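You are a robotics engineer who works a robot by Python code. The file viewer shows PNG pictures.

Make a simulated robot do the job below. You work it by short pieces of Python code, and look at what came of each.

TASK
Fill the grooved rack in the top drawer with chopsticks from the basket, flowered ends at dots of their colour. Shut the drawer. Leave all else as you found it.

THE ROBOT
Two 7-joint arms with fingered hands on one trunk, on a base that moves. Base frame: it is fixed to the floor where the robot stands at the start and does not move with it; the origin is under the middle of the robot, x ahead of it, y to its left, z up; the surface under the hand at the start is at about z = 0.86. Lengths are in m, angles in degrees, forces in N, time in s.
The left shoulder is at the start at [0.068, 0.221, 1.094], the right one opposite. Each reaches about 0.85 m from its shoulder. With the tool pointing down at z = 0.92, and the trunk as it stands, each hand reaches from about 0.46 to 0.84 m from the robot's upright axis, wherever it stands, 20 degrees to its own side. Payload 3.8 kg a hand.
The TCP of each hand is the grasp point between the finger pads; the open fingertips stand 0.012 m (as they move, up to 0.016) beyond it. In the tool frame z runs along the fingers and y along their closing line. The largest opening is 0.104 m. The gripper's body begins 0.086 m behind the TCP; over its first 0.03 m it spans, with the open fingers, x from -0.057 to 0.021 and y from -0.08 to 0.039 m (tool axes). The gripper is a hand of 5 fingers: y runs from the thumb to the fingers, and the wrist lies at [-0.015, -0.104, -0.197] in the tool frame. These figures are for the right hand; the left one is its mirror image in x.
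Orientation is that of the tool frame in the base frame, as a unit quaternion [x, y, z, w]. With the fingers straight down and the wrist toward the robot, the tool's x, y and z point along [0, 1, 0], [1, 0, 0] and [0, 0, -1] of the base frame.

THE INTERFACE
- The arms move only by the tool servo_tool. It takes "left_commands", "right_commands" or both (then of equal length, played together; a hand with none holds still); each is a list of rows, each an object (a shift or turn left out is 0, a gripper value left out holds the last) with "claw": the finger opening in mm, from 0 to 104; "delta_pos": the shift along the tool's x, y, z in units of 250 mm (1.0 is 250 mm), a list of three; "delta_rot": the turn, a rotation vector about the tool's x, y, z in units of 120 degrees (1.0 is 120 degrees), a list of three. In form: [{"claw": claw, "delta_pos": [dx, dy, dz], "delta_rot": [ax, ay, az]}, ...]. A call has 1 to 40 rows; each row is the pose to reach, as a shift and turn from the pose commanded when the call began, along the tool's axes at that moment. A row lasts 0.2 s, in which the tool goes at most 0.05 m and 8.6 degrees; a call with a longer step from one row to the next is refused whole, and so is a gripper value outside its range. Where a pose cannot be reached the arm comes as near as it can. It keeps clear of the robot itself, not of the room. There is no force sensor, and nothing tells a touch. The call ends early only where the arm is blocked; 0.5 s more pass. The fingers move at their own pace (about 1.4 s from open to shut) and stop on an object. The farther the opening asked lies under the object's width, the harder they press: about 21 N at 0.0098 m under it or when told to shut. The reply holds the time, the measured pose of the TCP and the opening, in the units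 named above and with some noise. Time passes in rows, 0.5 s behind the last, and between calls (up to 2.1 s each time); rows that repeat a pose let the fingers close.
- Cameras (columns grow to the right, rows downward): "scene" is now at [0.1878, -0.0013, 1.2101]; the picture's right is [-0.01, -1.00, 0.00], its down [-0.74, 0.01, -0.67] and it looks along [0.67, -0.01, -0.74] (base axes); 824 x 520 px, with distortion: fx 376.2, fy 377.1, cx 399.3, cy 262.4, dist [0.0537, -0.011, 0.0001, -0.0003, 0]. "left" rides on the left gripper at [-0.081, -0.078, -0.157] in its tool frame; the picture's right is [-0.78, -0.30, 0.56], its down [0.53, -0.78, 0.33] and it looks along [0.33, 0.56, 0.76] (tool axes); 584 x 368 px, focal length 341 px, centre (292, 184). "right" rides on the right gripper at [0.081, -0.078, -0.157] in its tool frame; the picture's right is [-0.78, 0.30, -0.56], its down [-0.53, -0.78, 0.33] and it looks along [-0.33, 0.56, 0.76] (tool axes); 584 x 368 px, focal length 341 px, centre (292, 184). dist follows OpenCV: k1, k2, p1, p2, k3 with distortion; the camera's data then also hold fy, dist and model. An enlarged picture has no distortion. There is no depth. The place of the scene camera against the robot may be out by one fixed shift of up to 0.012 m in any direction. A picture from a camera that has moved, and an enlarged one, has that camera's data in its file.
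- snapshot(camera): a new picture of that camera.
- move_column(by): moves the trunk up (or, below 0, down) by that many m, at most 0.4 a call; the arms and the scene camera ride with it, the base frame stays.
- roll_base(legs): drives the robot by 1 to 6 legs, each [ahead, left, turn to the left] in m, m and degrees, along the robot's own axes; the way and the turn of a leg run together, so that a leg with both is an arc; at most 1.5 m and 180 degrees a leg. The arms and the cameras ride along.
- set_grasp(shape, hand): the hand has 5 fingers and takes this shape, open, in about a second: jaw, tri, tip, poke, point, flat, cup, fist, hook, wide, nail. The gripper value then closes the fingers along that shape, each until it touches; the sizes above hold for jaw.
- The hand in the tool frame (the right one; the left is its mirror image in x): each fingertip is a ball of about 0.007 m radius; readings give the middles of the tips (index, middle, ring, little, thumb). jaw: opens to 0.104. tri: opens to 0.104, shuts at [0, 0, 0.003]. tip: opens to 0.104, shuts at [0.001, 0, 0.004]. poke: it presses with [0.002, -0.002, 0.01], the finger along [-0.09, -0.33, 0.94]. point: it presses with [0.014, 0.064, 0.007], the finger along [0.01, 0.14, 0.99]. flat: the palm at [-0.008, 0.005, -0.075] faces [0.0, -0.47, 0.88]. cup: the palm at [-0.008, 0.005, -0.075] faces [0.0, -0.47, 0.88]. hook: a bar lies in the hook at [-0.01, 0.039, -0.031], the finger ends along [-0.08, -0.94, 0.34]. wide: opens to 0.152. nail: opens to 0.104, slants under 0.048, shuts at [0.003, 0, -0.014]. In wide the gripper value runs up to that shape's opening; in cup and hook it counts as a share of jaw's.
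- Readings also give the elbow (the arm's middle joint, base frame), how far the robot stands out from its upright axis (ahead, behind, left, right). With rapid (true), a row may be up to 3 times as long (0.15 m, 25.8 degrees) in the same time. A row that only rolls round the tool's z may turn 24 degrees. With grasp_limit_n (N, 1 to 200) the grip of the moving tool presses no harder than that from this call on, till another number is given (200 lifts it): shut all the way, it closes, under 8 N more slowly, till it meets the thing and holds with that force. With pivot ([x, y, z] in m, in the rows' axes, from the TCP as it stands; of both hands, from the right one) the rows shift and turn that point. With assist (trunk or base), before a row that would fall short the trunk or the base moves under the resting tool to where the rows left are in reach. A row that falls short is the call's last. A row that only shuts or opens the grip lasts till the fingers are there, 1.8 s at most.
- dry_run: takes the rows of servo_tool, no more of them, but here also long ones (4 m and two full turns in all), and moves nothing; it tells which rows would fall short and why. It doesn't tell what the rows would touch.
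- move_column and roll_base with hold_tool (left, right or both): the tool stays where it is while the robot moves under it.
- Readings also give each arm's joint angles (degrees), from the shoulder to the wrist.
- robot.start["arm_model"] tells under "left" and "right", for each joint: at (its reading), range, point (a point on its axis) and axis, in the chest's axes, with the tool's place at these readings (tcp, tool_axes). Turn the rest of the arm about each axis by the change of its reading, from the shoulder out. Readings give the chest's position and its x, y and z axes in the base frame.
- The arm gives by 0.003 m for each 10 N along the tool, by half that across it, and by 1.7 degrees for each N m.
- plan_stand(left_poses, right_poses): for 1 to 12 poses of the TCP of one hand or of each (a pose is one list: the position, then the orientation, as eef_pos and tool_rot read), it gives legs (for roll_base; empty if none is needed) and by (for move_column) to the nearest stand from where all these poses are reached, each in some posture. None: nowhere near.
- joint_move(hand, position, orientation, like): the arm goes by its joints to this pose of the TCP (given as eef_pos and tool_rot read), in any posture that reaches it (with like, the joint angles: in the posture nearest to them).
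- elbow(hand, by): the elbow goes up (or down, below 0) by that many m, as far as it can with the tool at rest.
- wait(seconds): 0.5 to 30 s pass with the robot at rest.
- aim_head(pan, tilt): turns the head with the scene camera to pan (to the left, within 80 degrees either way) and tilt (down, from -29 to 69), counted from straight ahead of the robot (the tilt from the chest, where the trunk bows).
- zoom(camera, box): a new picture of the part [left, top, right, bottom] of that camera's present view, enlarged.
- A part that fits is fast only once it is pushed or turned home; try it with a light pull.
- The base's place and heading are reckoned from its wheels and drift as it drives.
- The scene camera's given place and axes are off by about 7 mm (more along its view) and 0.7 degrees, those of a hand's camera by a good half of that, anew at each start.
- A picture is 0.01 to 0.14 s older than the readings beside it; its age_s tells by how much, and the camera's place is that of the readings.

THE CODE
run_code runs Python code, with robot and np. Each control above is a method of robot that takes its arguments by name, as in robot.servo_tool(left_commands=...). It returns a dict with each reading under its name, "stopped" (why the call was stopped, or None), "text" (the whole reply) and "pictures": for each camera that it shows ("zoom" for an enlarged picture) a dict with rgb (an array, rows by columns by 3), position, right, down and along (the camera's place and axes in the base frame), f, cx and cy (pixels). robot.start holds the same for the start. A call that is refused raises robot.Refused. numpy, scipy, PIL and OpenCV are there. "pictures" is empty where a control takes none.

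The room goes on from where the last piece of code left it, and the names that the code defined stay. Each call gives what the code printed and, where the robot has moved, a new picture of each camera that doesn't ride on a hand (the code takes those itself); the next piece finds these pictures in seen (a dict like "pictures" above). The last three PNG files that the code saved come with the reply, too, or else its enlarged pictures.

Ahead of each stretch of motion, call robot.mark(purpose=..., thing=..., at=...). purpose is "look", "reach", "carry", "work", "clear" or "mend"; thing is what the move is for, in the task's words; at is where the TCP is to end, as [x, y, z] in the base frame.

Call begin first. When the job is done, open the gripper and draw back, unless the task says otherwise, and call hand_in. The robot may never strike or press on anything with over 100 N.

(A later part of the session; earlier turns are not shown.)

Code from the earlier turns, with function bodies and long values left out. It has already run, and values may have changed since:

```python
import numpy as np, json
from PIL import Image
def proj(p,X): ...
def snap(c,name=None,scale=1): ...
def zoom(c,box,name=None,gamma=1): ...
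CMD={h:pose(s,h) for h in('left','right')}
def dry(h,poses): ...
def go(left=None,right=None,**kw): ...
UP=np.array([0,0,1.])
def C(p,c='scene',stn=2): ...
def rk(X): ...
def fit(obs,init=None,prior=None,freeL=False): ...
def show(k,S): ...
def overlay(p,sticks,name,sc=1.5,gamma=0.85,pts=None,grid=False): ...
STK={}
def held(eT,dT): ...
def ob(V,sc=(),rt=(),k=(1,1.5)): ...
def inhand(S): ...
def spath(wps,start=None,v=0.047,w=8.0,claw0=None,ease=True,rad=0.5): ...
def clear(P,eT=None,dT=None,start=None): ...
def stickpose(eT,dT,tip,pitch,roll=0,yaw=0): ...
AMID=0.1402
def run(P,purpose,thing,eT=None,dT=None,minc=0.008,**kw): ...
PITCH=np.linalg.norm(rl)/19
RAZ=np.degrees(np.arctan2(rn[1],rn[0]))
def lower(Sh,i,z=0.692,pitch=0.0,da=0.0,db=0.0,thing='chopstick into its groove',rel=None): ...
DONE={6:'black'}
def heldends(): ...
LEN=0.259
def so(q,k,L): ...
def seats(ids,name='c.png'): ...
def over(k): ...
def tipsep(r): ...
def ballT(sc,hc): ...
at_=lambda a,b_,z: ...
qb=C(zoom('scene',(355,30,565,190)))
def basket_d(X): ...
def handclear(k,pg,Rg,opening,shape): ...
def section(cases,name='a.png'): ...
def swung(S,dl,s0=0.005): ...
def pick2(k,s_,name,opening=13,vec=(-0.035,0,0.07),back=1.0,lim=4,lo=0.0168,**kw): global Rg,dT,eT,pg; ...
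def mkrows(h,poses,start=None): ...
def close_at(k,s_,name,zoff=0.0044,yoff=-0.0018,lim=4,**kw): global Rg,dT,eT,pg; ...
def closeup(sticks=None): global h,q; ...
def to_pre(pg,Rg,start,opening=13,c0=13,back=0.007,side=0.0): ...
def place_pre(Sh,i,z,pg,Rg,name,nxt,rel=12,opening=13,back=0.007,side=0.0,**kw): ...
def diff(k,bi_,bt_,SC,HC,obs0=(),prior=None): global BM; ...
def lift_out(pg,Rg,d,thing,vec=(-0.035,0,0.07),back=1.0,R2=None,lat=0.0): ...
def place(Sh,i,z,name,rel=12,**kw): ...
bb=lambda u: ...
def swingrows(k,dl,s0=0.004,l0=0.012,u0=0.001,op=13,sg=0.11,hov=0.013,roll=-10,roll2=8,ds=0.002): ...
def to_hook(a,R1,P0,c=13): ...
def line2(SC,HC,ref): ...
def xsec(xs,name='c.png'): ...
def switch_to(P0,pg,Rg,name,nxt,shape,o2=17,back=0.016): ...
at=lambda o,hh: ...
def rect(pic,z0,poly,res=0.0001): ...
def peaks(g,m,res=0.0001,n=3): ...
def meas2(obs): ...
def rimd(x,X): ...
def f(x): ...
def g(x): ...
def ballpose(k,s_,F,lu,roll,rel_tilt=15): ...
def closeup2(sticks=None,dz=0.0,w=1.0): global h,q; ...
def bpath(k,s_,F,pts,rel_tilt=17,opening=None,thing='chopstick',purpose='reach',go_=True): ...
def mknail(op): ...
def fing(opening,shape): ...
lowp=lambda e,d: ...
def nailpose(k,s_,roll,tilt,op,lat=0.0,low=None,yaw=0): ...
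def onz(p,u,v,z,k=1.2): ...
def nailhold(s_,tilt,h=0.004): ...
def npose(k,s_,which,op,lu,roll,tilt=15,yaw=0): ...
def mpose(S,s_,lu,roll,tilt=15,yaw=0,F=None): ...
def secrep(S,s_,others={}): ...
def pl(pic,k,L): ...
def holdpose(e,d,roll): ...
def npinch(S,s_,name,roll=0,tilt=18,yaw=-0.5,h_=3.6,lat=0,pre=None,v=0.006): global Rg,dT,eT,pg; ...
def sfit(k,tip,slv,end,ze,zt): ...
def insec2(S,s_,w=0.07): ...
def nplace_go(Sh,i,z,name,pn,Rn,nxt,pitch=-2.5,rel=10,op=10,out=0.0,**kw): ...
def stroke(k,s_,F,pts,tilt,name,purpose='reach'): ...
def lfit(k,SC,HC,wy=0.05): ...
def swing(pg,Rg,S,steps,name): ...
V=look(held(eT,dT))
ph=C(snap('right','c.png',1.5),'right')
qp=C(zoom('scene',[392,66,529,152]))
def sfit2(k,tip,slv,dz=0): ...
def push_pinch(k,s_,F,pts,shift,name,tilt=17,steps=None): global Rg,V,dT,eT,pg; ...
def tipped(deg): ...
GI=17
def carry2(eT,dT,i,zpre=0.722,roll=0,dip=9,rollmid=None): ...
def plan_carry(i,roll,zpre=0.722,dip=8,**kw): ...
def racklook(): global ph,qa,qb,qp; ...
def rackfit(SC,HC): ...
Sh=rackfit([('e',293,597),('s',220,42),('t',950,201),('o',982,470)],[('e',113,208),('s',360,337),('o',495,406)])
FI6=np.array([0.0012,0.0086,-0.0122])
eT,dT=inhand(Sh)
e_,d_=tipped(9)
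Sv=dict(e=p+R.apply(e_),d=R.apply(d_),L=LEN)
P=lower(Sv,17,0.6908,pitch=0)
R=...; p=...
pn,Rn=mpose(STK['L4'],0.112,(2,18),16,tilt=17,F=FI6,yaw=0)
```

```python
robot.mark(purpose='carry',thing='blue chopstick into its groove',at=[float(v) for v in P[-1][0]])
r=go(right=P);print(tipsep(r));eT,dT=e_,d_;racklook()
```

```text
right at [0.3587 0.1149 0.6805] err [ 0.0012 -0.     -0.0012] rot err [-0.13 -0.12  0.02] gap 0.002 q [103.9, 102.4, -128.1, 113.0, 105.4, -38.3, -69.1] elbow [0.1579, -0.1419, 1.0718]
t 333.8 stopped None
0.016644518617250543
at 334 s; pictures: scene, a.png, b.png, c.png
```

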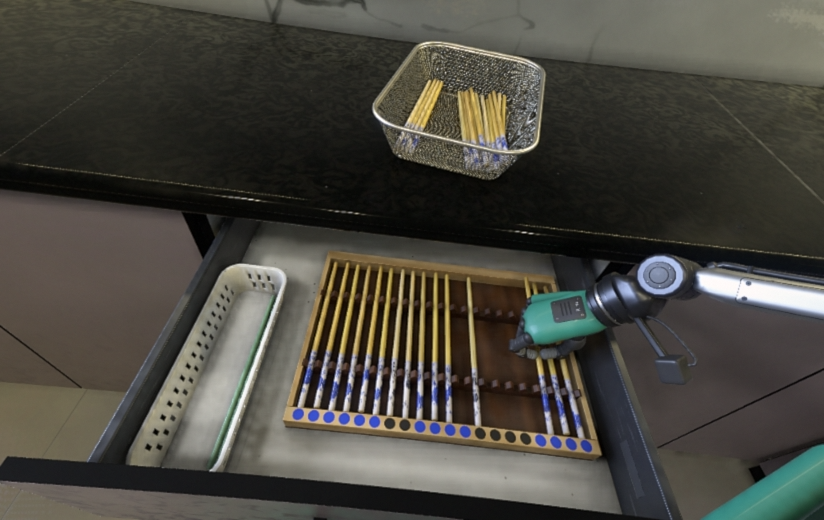

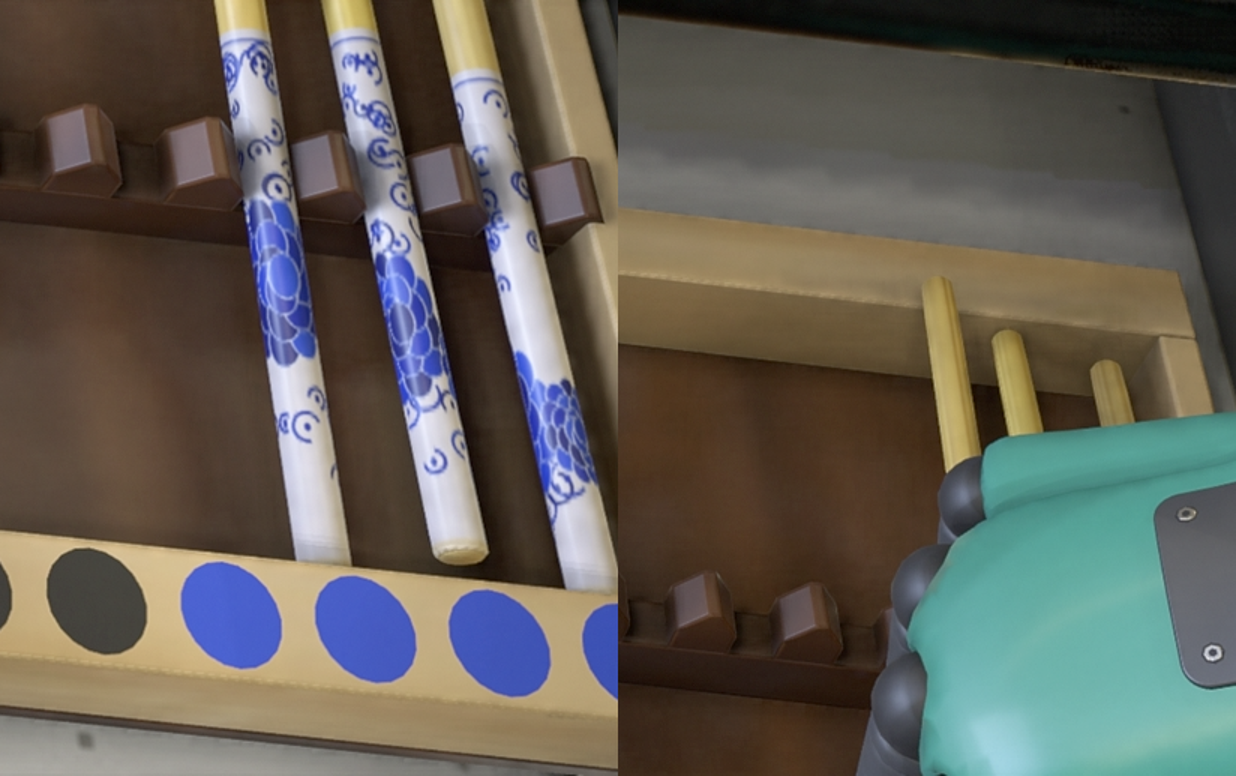

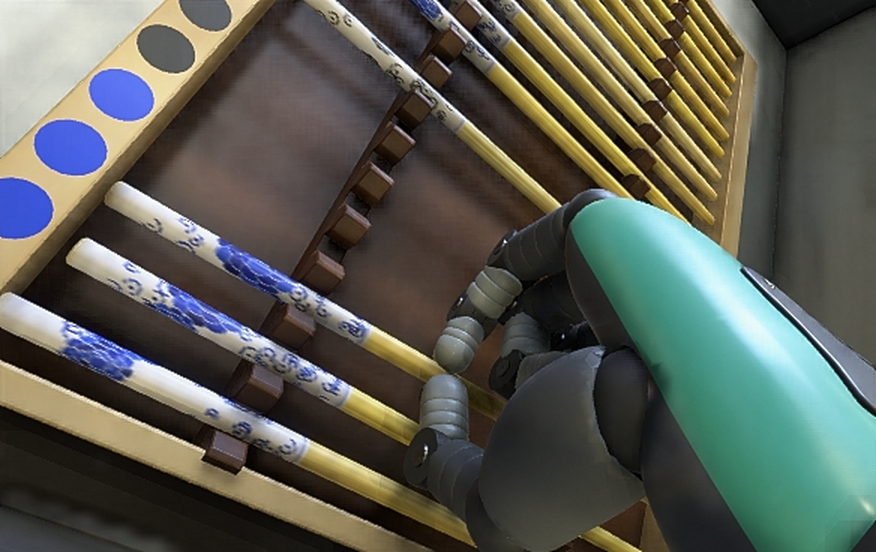

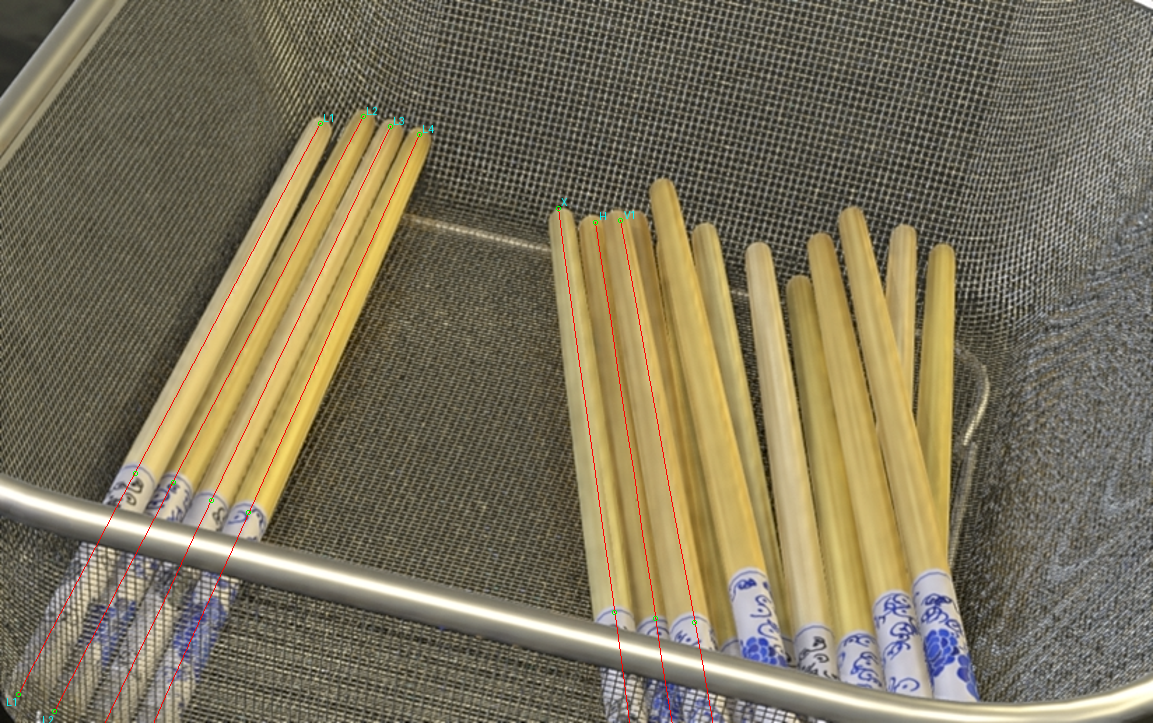

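```python
def rel_go(name,pn,Rn,nxt,rel=10,op=6.5,out=0.0):
    p,R=CMD['right'];robot.mark(purpose='clear',thing=name,at=[float(v) for v in p+UP*0.022])
    r=go(right=[(p,R,rel)]);zt=R.apply([0,0,1.]);w=UP*(1-out)-zt*out;w/=np.linalg.norm(w)
    P0=[(p+w*0.007,R,rel),(p+w*0.022,R,rel)]
    P=P0+to_pre(pn,Rn,P0[-1][:2],op,rel,0.0,0.0)
    return run(P,'reach',nxt+' in the basket',minc=0.003)
r=rel_go('blue chopstick',pn,Rn,'next blue chopstick')
closeup2({k:STK[k] for k in['L4','L3','L2','L1']},dz=0.008,w=1.3);seats([17,18])
```

```text
right at [0.3589 0.1149 0.6805] err [ 0.0014 -0.     -0.0012] rot err [-0.13 -0.12  0.02] gap 0.0105 q [103.9, 102.4, -128.1, 113.0, 105.3, -38.3, -69.1] elbow [0.156, -0.1414, 1.0753]
t 335.1 stopped None
21 rows {'hand-counter': 0.024, 'hand-wall': 0.027, 'hand-rim': 0.005} every row is in reach
right at [0.6724 0.3429 0.8824] err [ 0.0003  0.0012 -0.001 ] rot err [-0.34  0.08  0.02] gap 0.007 q [94.3, 55.2, -86.8, 59.4, 127.0, -40.3, -71.8] elbow [0.3199, 0.0336, 1.0662]
t 339.8 stopped None
at 340 s; pictures: scene, a.png, b.png, c.png
```

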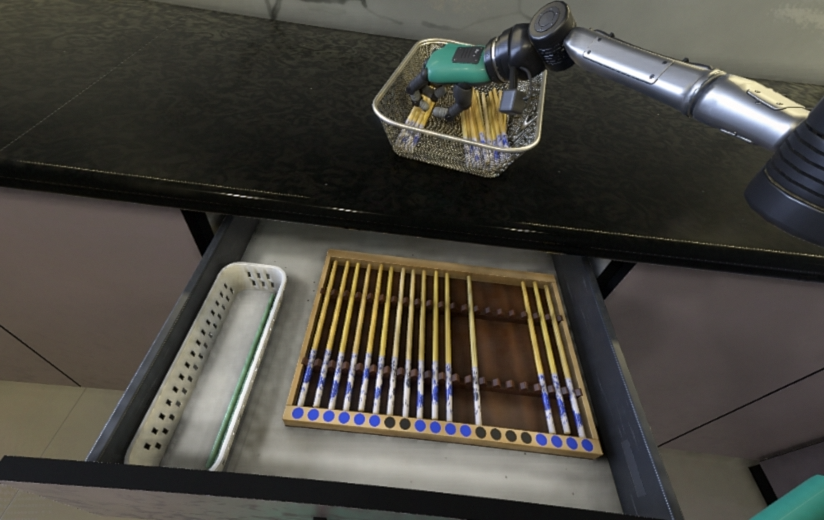

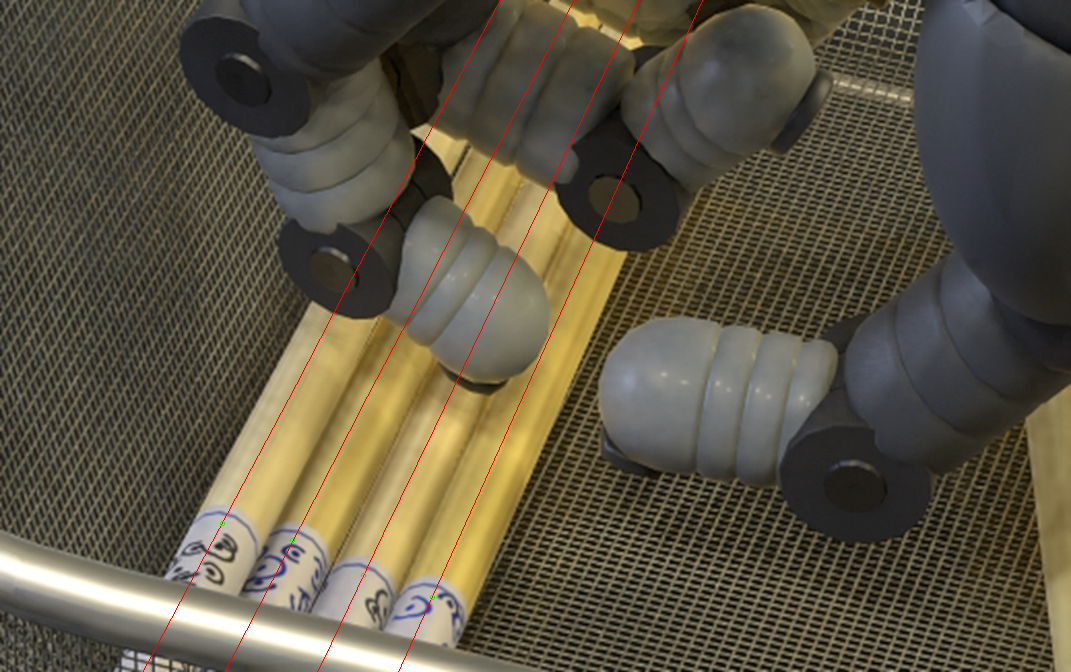

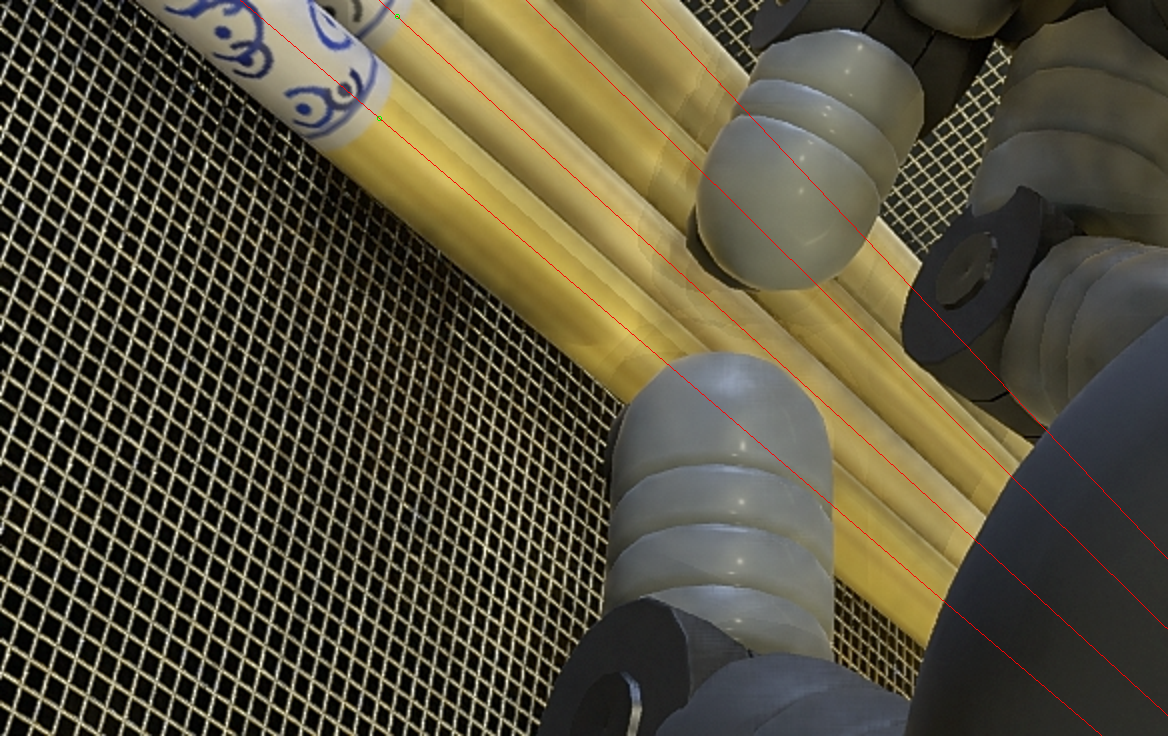

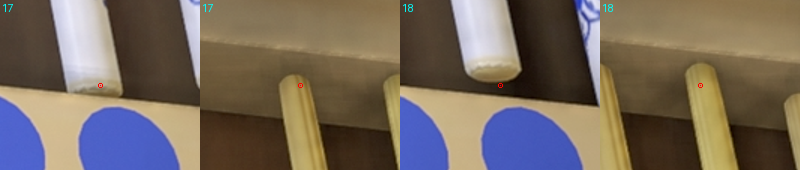

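```python
DONE[17]='blue'
bi=ballT((488,318),(787,200));bt=ballT((670,393),(722,465));BM=(bi+bt)/2
lfit('L4',[(592,262),(505,440),(430,595,'s')],[(218,5),(352,112,'s'),(650,366),(900,580)])
lfit('L3',[(540,210),(435,425),(355,575,'s')],[(560,172),(740,330),(950,530)])
lfit('L2',[(490,190),(375,400),(292,542,'s')],[(600,100),(690,185),(950,445)])
lfit('L1',[(315,360),(222,526,'s')],[(680,58),(880,275)])
secrep(STK['L4'],0.112,{k:STK[k] for k in['L1','L2','L3','X','V1']})
```

```text
[0.666  0.348  0.8972] [0.0001, 0.0001] tool [ 0.0026  0.0091 -0.0133]
[0.6647 0.3272 0.8924] [0.0001, 0.0001] tool [ 0.0011 -0.0122 -0.014 ]
L4 end [0.5572 0.3614 0.8728] az -8.1 pitch 2.0 L 0.2590 cost 1.4 tip [0.8135 0.325  0.882 ]
L3 end [0.557  0.3699 0.876 ] az -8.4 pitch 1.7 L 0.2590 cost 0.4 tip [0.8131 0.3321 0.8835]
L2 end [0.5561 0.3783 0.8796] az -9.2 pitch 1.2 L 0.2590 cost 0.4 tip [0.8117 0.3371 0.885 ]
L1 end [0.5497 0.3843 0.8861] az -8.2 pitch -0.3 L 0.2590 cost 0.1 tip [0.806  0.3473 0.8845]
{'idx': (2.1, 20.4, 110), 'th': (-18.8, 15.6, 112), 'L1': (21.3, 8.6, 112), 'L2': (14.4, 5.2, 112), 'L3': (7.8, 2.5, 112), 'X': (-68.3, 1.0, 112), 'V1': (-82.1, 6.5, 112)}
at 340 s; pictures: none, as the robot has not moved
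```

```python
def simstroke(L,pts,prof,dz=0,sep=21.3,others=()):
    x=np.array(L,float);pts=np.array(pts,float);mx=0;thm=0
    for a,b in zip(pts[:-1],pts[1:]):
        for t in np.arange(0.025,1.01,0.025):
            l,u,ro=a+(b-a)*t;u+=dz;dl=(b[0]-a[0])*0.025;an=np.radians(ro+8.2);dirn=np.array([np.cos(an),np.sin(an)])
            for j in range(len(x)):
                c=np.array([x[j],prof(x[j])])-[l,u];tt=np.clip(c@dirn,0,16.8);ov=10.3-np.linalg.norm(c-tt*dirn);mx=max(mx,ov)
                if ov>0.15: x[j]+=dl/2
            for j in range(len(x)-1,0,-1): x[j-1]=min(x[j-1],x[j]-6.8)
            ar=np.radians(ro-2);T0=np.array([l-sep*np.cos(ar),u-sep*np.sin(ar)]);a2=np.radians(20-ro);d2=np.array([-np.cos(a2),np.sin(a2)])
            thm=max(thm,-4+7.5-T0[1],-4+8.3-(T0+23.5*d2)[1])
            for o in others:
                c=np.array(o)-T0;tt=np.clip(c@d2,0,23.5);thm=max(thm,11+0.6*tt/23.5-np.linalg.norm(c-tt*d2))
    return x.round(1),round(mx,1),round(thm,1)
prof=lambda l:np.interp(l,[-8,0,7.8,14.4,21.3],[-0.5,0,2.5,5.2,8.6])
OT=[(-68.3,1),(-76,0.5),(-82,6.5),(-94,9)]
cands={'short':[(1.5,9,16),(-3,8.5,15),(-8,7.8,13),(-13,7,11),(-17,6.5,9)],
'mid':[(1.5,9.2,16),(-5,8.5,13),(-11,7.8,8),(-17,7.5,3),(-23,7.5,-1),(-28,8,-4)],
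'long':[(2,9.5,14),(-5,8.7,10),(-12,8.3,4),(-19,8.3,-2),(-26,8.5,-6),(-33,8.7,-8),(-39,9,-9)]}
for k,c in cands.items():
    for dz in(-1,0,1): print(k,dz,simstroke([0,7.8,14.6,21.4],c,prof,dz,others=OT))
```

```text
short -1 (array([-9.3, -1.5,  7.7, 18.1]), np.float64(2.7), np.float64(2.1))
short 0 (array([-9.3,  3.8, 11.5, 19.2]), np.float64(1.8), np.float64(1.4))
short 1 (array([-9.3,  6.3, 13.5, 20.3]), np.float64(0.8), np.float64(0.6))
mid -1 (array([-14.7,  -7. ,   5. ,  17.8]), np.float64(2.5), np.float64(0.4))
mid 0 (array([-14.7,   4. ,  11.4,  19. ]), np.float64(1.6), 0)
mid 1 (array([-4.8,  6.7, 13.5, 20.3]), np.float64(0.6), 0)
long -1 (array([-20.5,  -8.8,   4.1,  16.4]), np.float64(2.9), 0)
long 0 (array([-20.5,  -0.3,   6.5,  17.5]), np.float64(2.1), 0)
long 1 (array([-2. ,  5.3, 12.1, 18.9]), np.float64(1.2), 0)
at 340 s; pictures: none, as the robot has not moved
```

```python
pts=[(1.8,14,16,None),(1.5,10.2,16,None),(1,8.9,16,None),(-5,8.2,13,None),(-11,7.6,8,None),(-17,7.3,3,None),(-23,7.3,-1,None),(-27,8.5,-3,None),(-26,13,-1,None),(-17,14.5,3,None),(-8,14.5,6,None),(-3,14,7,None)]
r=stroke('L4',0.112,bi,pts,17,'blue chopstick in the basket')
closeup2({k:STK[k] for k in['L4','L3','L2','L1']},dz=0.008,w=1.3)
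```

```text
right at [0.6728 0.3341 0.8772] err [-0.     -0.0002 -0.0008] rot err [-0.18  0.14 -0.1 ] gap 0.008 q [98.7, 52.4, -92.3, 57.6, 117.9, -44.1, -63.8] elbow [0.3221, 0.0493, 1.0817]
t 342.4 stopped None
sep 0.0217 [0.0031, 0.0106, -0.0146] [0.003, -0.0111, -0.0154]
at 342 s; pictures: scene, a.png, b.png
```

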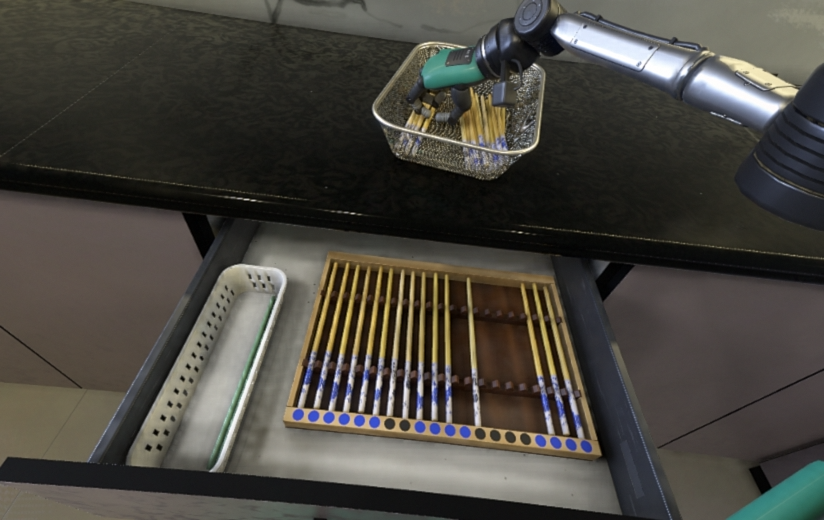

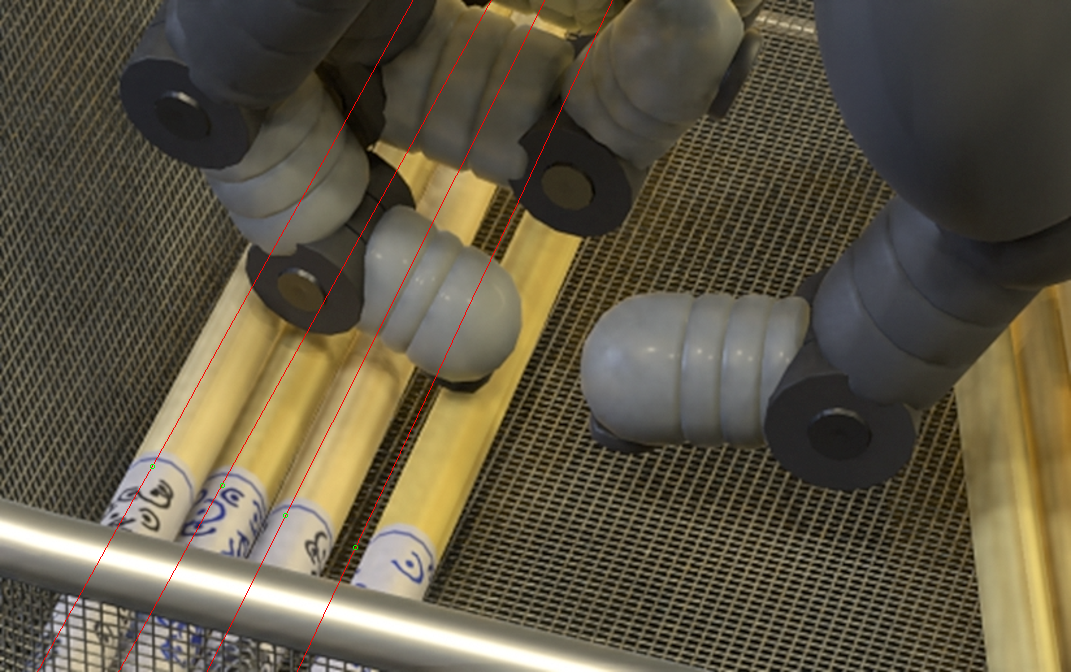

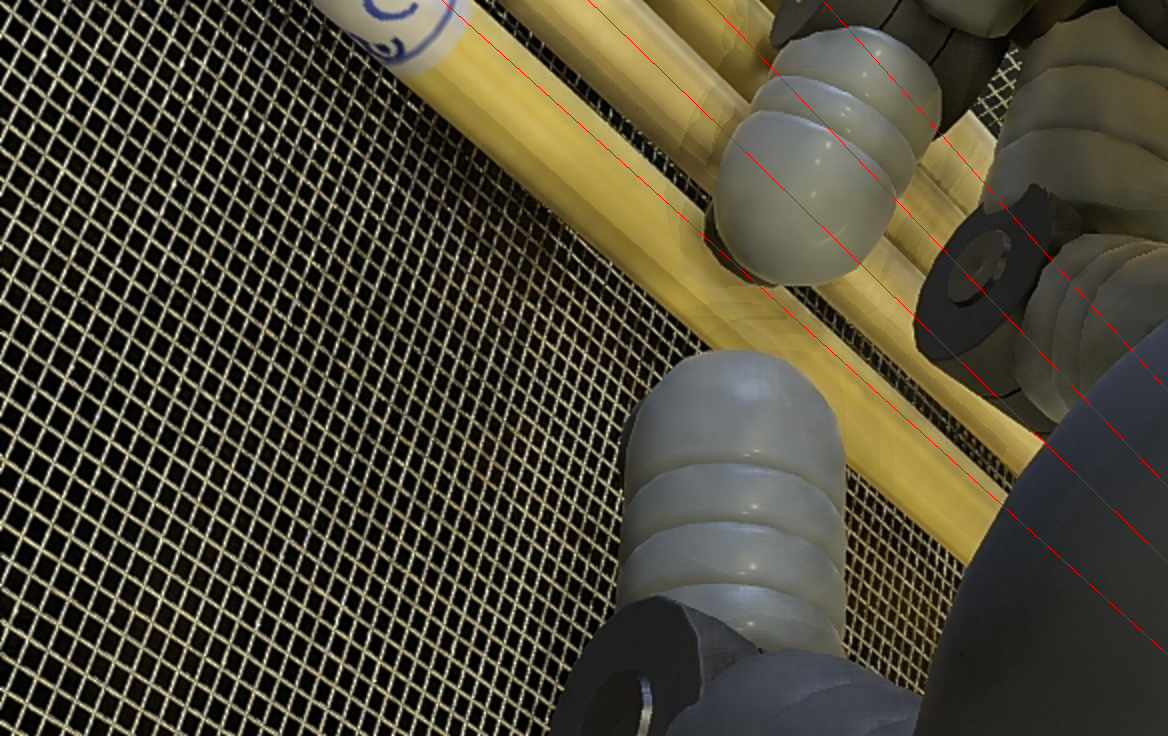

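```python
bi=ballT((460,315),(806,197));bt=ballT((652,370),(736,462));BM=(bi+bt)/2
lfit('L4',[(549,245),(465,405),(402,538,'s')],[(432,35,'s'),(660,235),(940,482)])
lfit('L3',[(460,200),(365,385),(298,517,'s')],[(575,5),(690,115),(1000,425)])
secrep(STK['L4'],0.112,{k:STK[k] for k in['L1','L2','L3','X','V1']})
```

```text
[0.6689 0.3427 0.8906] [0.0008, 0.0008] tool [ 0.001   0.0093 -0.0125]
[0.6664 0.3208 0.889 ] [0.0007, 0.0007] tool [ 0.0002 -0.0127 -0.0134]
L4 end [0.5556 0.3574 0.8755] az -8.8 pitch 2.2 L 0.2590 cost 0.8 tip [0.8114 0.318  0.8855]
L3 end [0.5573 0.3693 0.876 ] az -8.8 pitch 1.6 L 0.2590 cost 0.2 tip [0.8131 0.3296 0.8831]
{'idx': (2.7, 10.7, 115), 'th': (-19.2, 9.0, 115), 'L1': (26.9, 5.5, 112), 'L2': (19.9, 2.1, 112), 'L3': (11.9, -0.8, 112), 'X': (-63.2, -2.0, 112), 'V1': (-77.0, 3.5, 112)}
at 342 s; pictures: none, as the robot has not moved
```

```python
pts=[(6,12.3,10,None),(8.3,11.0,12,None),(6.5,9.4,12,None),(3.3,8.2,12,None),(-0.5,7.0,11,None),(-5,5.8,8,None),(-10,4.8,4,None)]
r=stroke('L4',0.113,bi,pts,17,'blue chopstick in the basket')
closeup2({k:STK[k] for k in['L4','L3']},dz=0.008,w=1.3)
```

```text
right at [0.6701 0.3208 0.8703] err [ 0.0009 -0.0004 -0.0022] rot err [-0.22  0.11  0.16] gap 0.0081 q [99.3, 53.4, -93.2, 59.2, 114.2, -45.1, -61.3] elbow [0.3226, 0.0432, 1.0843]
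t 344.2 stopped None
sep 0.0217 [0.0031, 0.0106, -0.0146] [0.003, -0.0111, -0.0154]
at 344 s; pictures: scene, a.png, b.png
```

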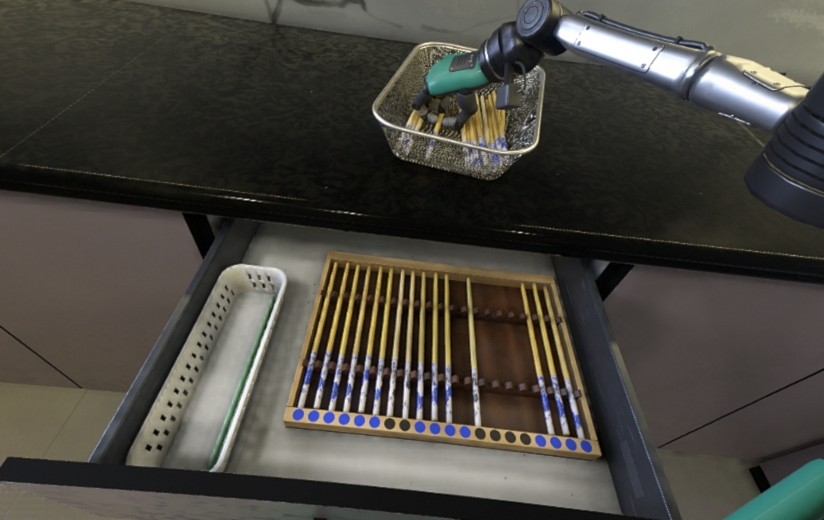

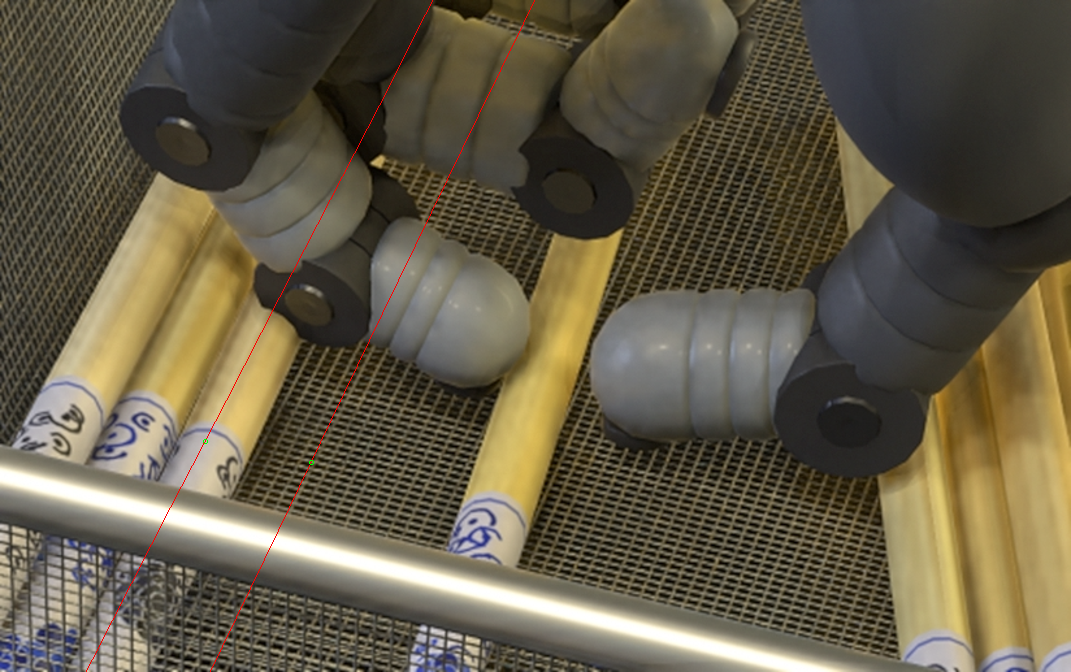

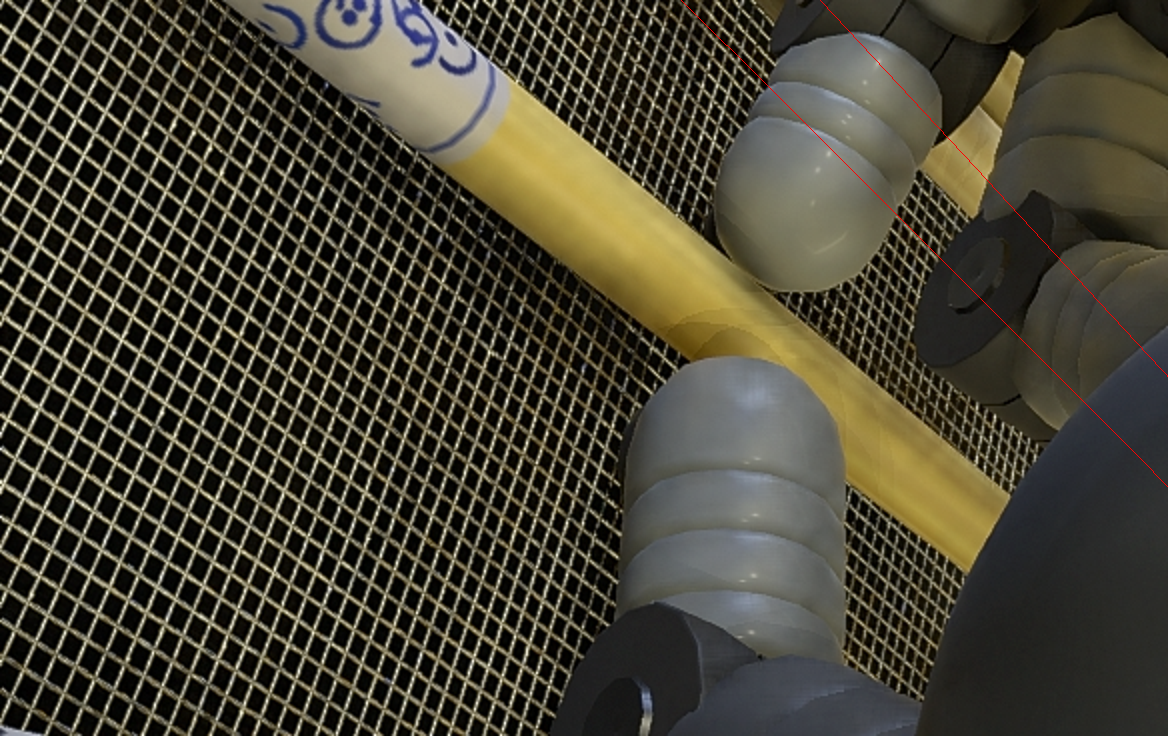

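```python
bi=ballT((468,325),(806,203));bt=ballT((661,365),(736,467));BM=(bi+bt)/2
lfit('L4',[(585,245),(537,385),(494,507,'s')],[(330,5),(472,120,'s'),(700,300),(960,505)],wy=0.1)
secrep(STK['L4'],0.112,{k:STK[k] for k in['L1','L2','L3','X','V1']});print(inhand(STK['L4']))
```

```text
[0.6668 0.3301 0.8837] [0.0007, 0.0007] tool [ 0.0001  0.0092 -0.0112]
[0.6639 0.3082 0.8836] [0.0003, 0.0003] tool [-0.0009 -0.0129 -0.0124]
L4 end [0.5524 0.3327 0.8743] az -5.9 pitch 2.3 L 0.2590 cost 0.3 tip [0.8099 0.306  0.8845]
{'idx': (9.2, 4.8, 114), 'th': (-12.9, 4.8, 114), 'L1': (46.2, 6.7, 112), 'L2': (39.3, 3.2, 112), 'L3': (31.3, 0.3, 112), 'X': (-43.3, -0.9, 112), 'V1': (-56.9, 4.5, 112)}
in tool: dir [-0.9544  0.0493  0.2945] yaw 3.0 tilt 17.1 grip at 0.1172 nearest [-0.0019 -0.0002 -0.0061]
(array([ 0.1099, -0.006 , -0.0407]), array([-0.9544,  0.0493,  0.2945]))
at 344 s; pictures: none, as the robot has not moved
```

```python
r=push_pinch('L4',0.1118,bi,[(7.2,3.6,2.5,0.7),(5.5,2.4,1,0)],-5.5,'blue chopstick in the basket')
```

```text
right at [0.6674 0.3161 0.8702] err [ 0.0005 -0.0013 -0.0003] rot err [-0.08 -0.06 -0.24] gap 0.0034 q [99.8, 52.8, -93.4, 58.3, 113.2, -48.0, -63.2] elbow [0.3254, 0.0458, 1.0885]
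t 346.2 stopped None
sep 0.0186 [0.0036, 0.0082, -0.014] [0.0024, -0.0103, -0.0149]
right at [0.646  0.3193 0.947 ] err [ 0.0001 -0.0004 -0.0004] rot err [-0.12 -0.27 -0.28] gap 0.0032 q [110.0, 53.2, -94.5, 58.9, 116.1, -60.5, -60.7] elbow [0.3235, 0.0447, 1.1138]
t 348.0 stopped None
sep 0.0186 [0.0036, 0.0082, -0.014] [0.0024, -0.0103, -0.0149]
at 348 s; pictures: scene, a.png, b.png
```

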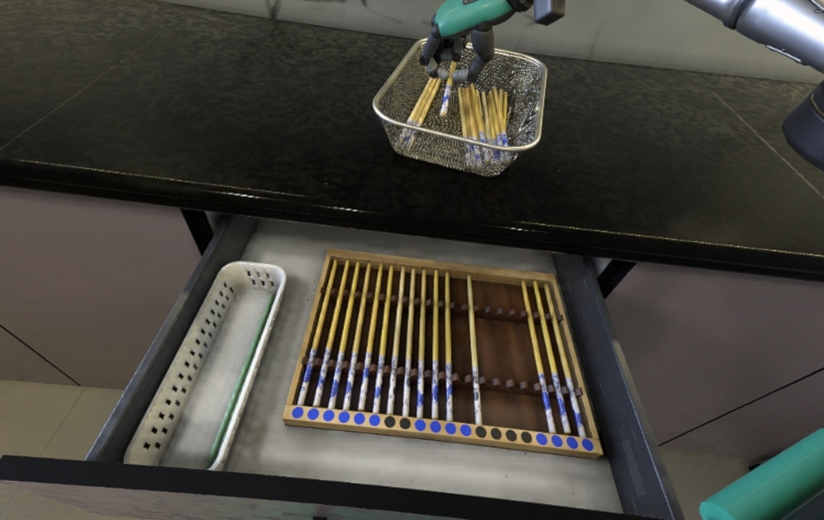

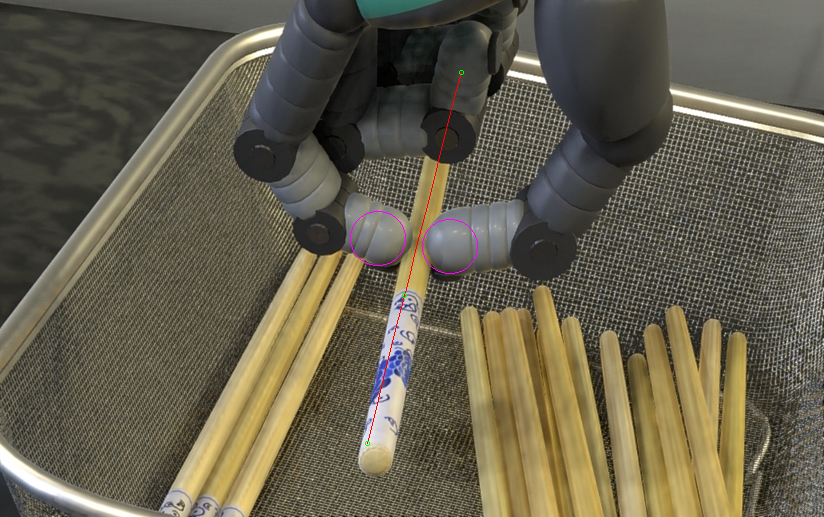

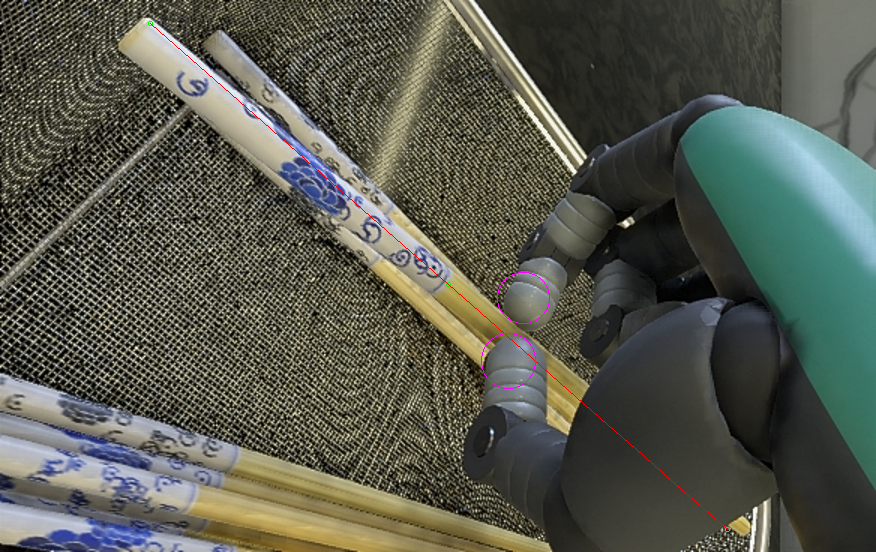

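```python
Sh=fit(ob(V,[('e',375,459),('s',408,297),('o',436,170)],[('e',133,33),('s',441,283),('o',578,394),('t',746,530)]),held(eT,dT));show('L4',Sh);eT,dT=inhand(Sh)
def carry2(eT,dT,i,zpre=0.722,roll=0,dip=9,rollmid=None):
    rollmid=roll if rollmid is None else rollmid
    p,R=CMD['right'];tl=np.degrees(np.arcsin(dT[2]));tp=rk(p+R.apply(eT+dT*LEN));b0=tp[1];bi=-i*PITCH
    d0=R.apply(dT);y0=np.degrees(np.arctan2(d0[1],d0[0]))-RAZ;p0=np.degrees(np.arcsin(d0[2]))
    sp_=lambda a,u,z,pt,ro=0:(*stickpose(eT,dT,(a,b0+(bi-b0)*u,z),pt,ro,y0*(1-min(1,u*1.15))),0)
    pt=-min(tl+dip,32)
    w=[sp_(tp[0]-0.045,0.06,max(0.985,tp[2]+0.012),min(p0,0)*0.5-3),sp_(max(0.38,tp[0]-0.16),0.25,0.995,-9),sp_(0.25,0.5,0.988,pt*0.7,rollmid*0.5),sp_(0.176,0.85,0.89,pt,rollmid),sp_(0.176,1,0.775,pt,rollmid),sp_(AMID+LEN/2-0.016,1,zpre+0.010,-5,roll)+(0.04,),sp_(AMID+LEN/2,1,zpre,0,roll)+(0.02,)]
    return spath(w,claw0=0)
GI=16;P=plan_carry(16,-4,dip=8);STK.pop('L4')
r=run(P,'carry','blue chopstick to its groove',eT,dT,minc=0.003);print(tipsep(r))
```

```text
L4 end [0.5298 0.3218 0.9564] az -2.7 pitch 0.5 L 0.2590 cost 1.0 tip [0.7885 0.3097 0.9587]
in tool: dir [-0.9692  0.0054  0.2463] yaw 0.3 tilt 14.3 grip at 0.116 nearest [-0.0025 -0.0032 -0.0098]
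18 {'stick-counter': 0.03, 'stick-rim': 0.015} every row is in reach

tilt 6 {'stick-counter': 0.024, 'stick-front': 0.037, 'stick-rim': 0.022}
tilt 22 {'stick-counter': 0.033, 'stick-rim': 0.02}
18 rows {'stick-counter': 0.03, 'stick-rim': 0.015} every row is in reach
right at [0.3562 0.1361 0.7116] err [-0.0005 -0.0004 -0.0001] rot err [-0.04 -0.09  0.23] gap 0.003 q [109.6, 112.0, -130.0, 123.3, 93.9, -35.2, -68.1] elbow [0.1117, -0.1552, 1.0633]
t 352.1 stopped None
0.018560711193270588
at 352 s; pictures: scene
```

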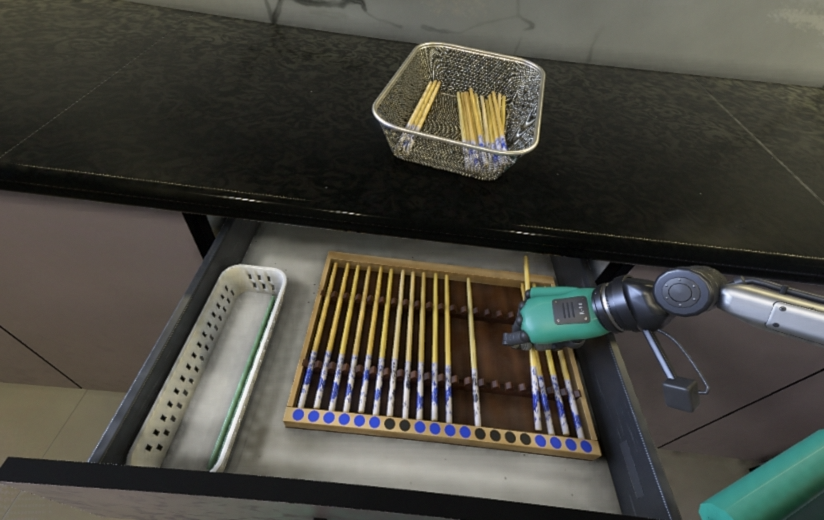

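```python
racklook()
```

```text
at 352 s; pictures: a.png, b.png, c.png
```

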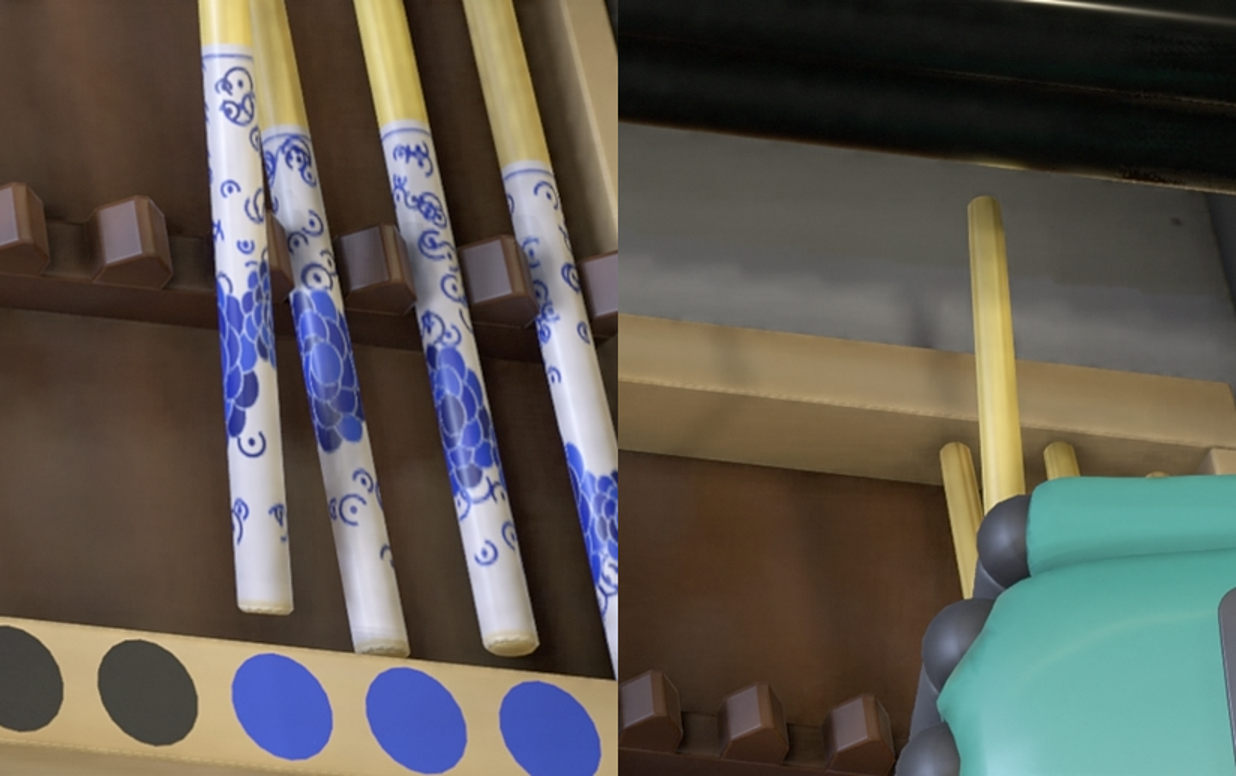

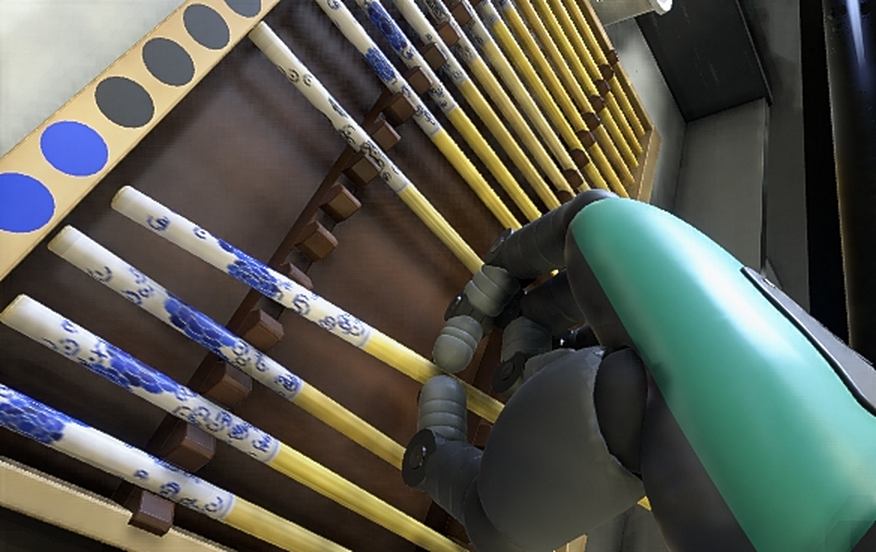

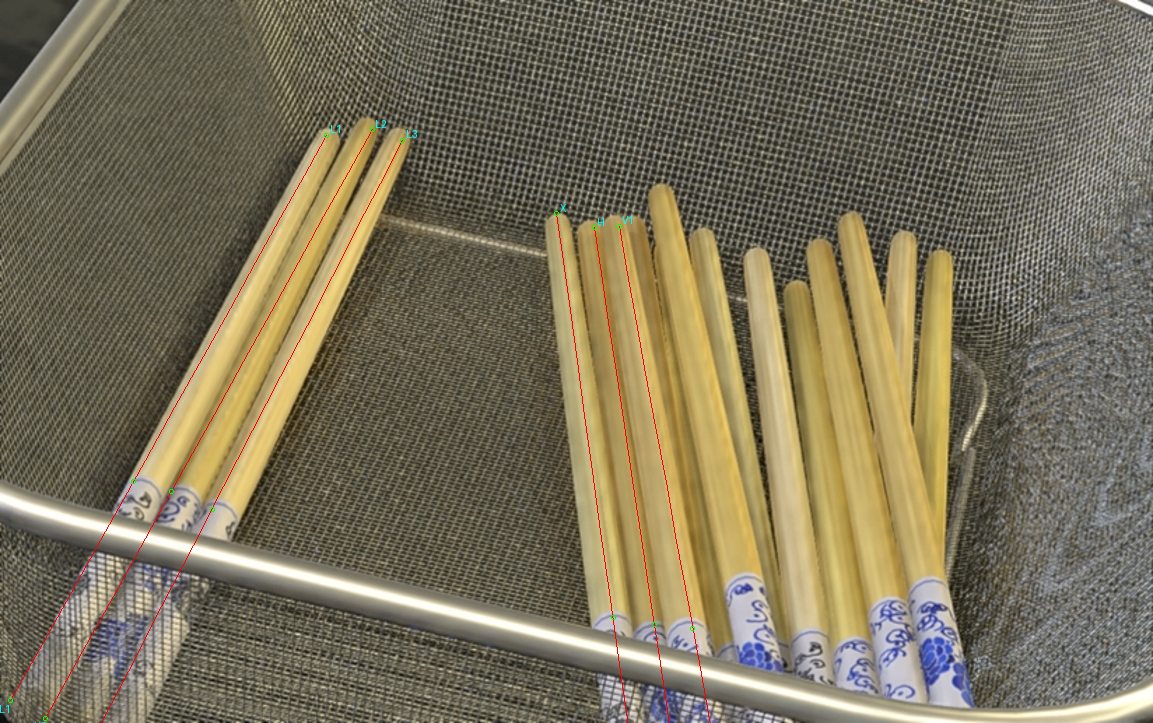

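```python
Sh=rackfit([('e',265,605),('s',227,51),('t',984,206),('o',1003,480)],[('e',122,198),('s',366,340),('o',497,409),('t',648,503)])
sfit2('L3',(399,136),(214,512));sfit2('L2',(366,125),(178,497));sfit2('L1',(329,135),(141,488))
print(insec2(STK['L3'],0.111,0.095))
def plan_lower(Sh,i,z=0.6908,tilt_to=3.0,pitch=0):
    global eT,dT,eV,dV
    eT,dT=inhand(Sh);tl=np.degrees(np.arcsin(dT[2]));eV,dV=tipped(max(0,tilt_to-tl))
    p,R=CMD['right'];P=lower(dict(e=p+R.apply(eV),d=R.apply(dV),L=LEN),i,z,pitch=pitch);print(clear(P,eT,dT),dry('right',P)[:22])
    for p,R,c in P: print(rk(p+R.apply(eT)).round(4),rk(p+R.apply(eT+dT*0.058)).round(4),rk(p+R.apply(eT+dT*LEN)).round(4))
    return P
P=plan_lower(Sh,16)
```

```text
end [ 0.0133 -0.321   0.6921] tip [ 0.2658 -0.3153  0.7495] cost 418.8 pitch 12.8 groove b -0.3186
in tool: dir [-0.9996  0.0121  0.0246] yaw 0.7 tilt 1.4 grip at 0.115 nearest [-0.0002 -0.0027 -0.0058]
L3 end [0.5571 0.3679 0.8758] az -8.3 pitch 1.8 L 0.2590 cost 0.3 tip [0.8132 0.3305 0.8841]
L2 end [0.5552 0.375  0.8794] az -8.1 pitch 1.5 L 0.2590 cost 0.3 tip [0.8115 0.3385 0.8861]
L1 end [0.5483 0.3818 0.886 ] az -7.8 pitch -0.1 L 0.2590 cost 0.2 tip [0.8049 0.3466 0.8854]
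{'L1': (13.5, 6.4, 121), 'L2': (7.2, 3.0, 114), 'L3': (0.0, 0.0, 111), 'X': (-74.9, -1.6, 116), 'H': (-83.5, -2.1, 115), 'V1': (-88.6, 4.0, 124)}
in tool: dir [-0.9996  0.0121  0.0246] yaw 0.7 tilt 1.4 grip at 0.115 nearest [-0.0002 -0.0027 -0.0058]
turn [-0.7 11.2 -1.2] shift [ 0.0006 -0.0004 -0.0296]
{'hand-counter': 0.03} every row is in reach

[ 0.0115 -0.32    0.6982] [ 0.069  -0.3192  0.7054] [ 0.2684 -0.3168  0.7306]
[ 0.0108 -0.3189  0.7043] [ 0.0688 -0.3187  0.7059] [ 0.2697 -0.3183  0.7115]
[ 0.0108 -0.3189  0.6952] [ 0.0688 -0.3187  0.6968] [ 0.2697 -0.3183  0.7023]
[ 0.0108 -0.3189  0.6892] [ 0.0688 -0.3187  0.6908] [ 0.2697 -0.3183  0.6964]
[ 0.0108 -0.3189  0.6876] [ 0.0688 -0.3187  0.6892] [ 0.2697 -0.3183  0.6948]
at 352 s; pictures: scene
```

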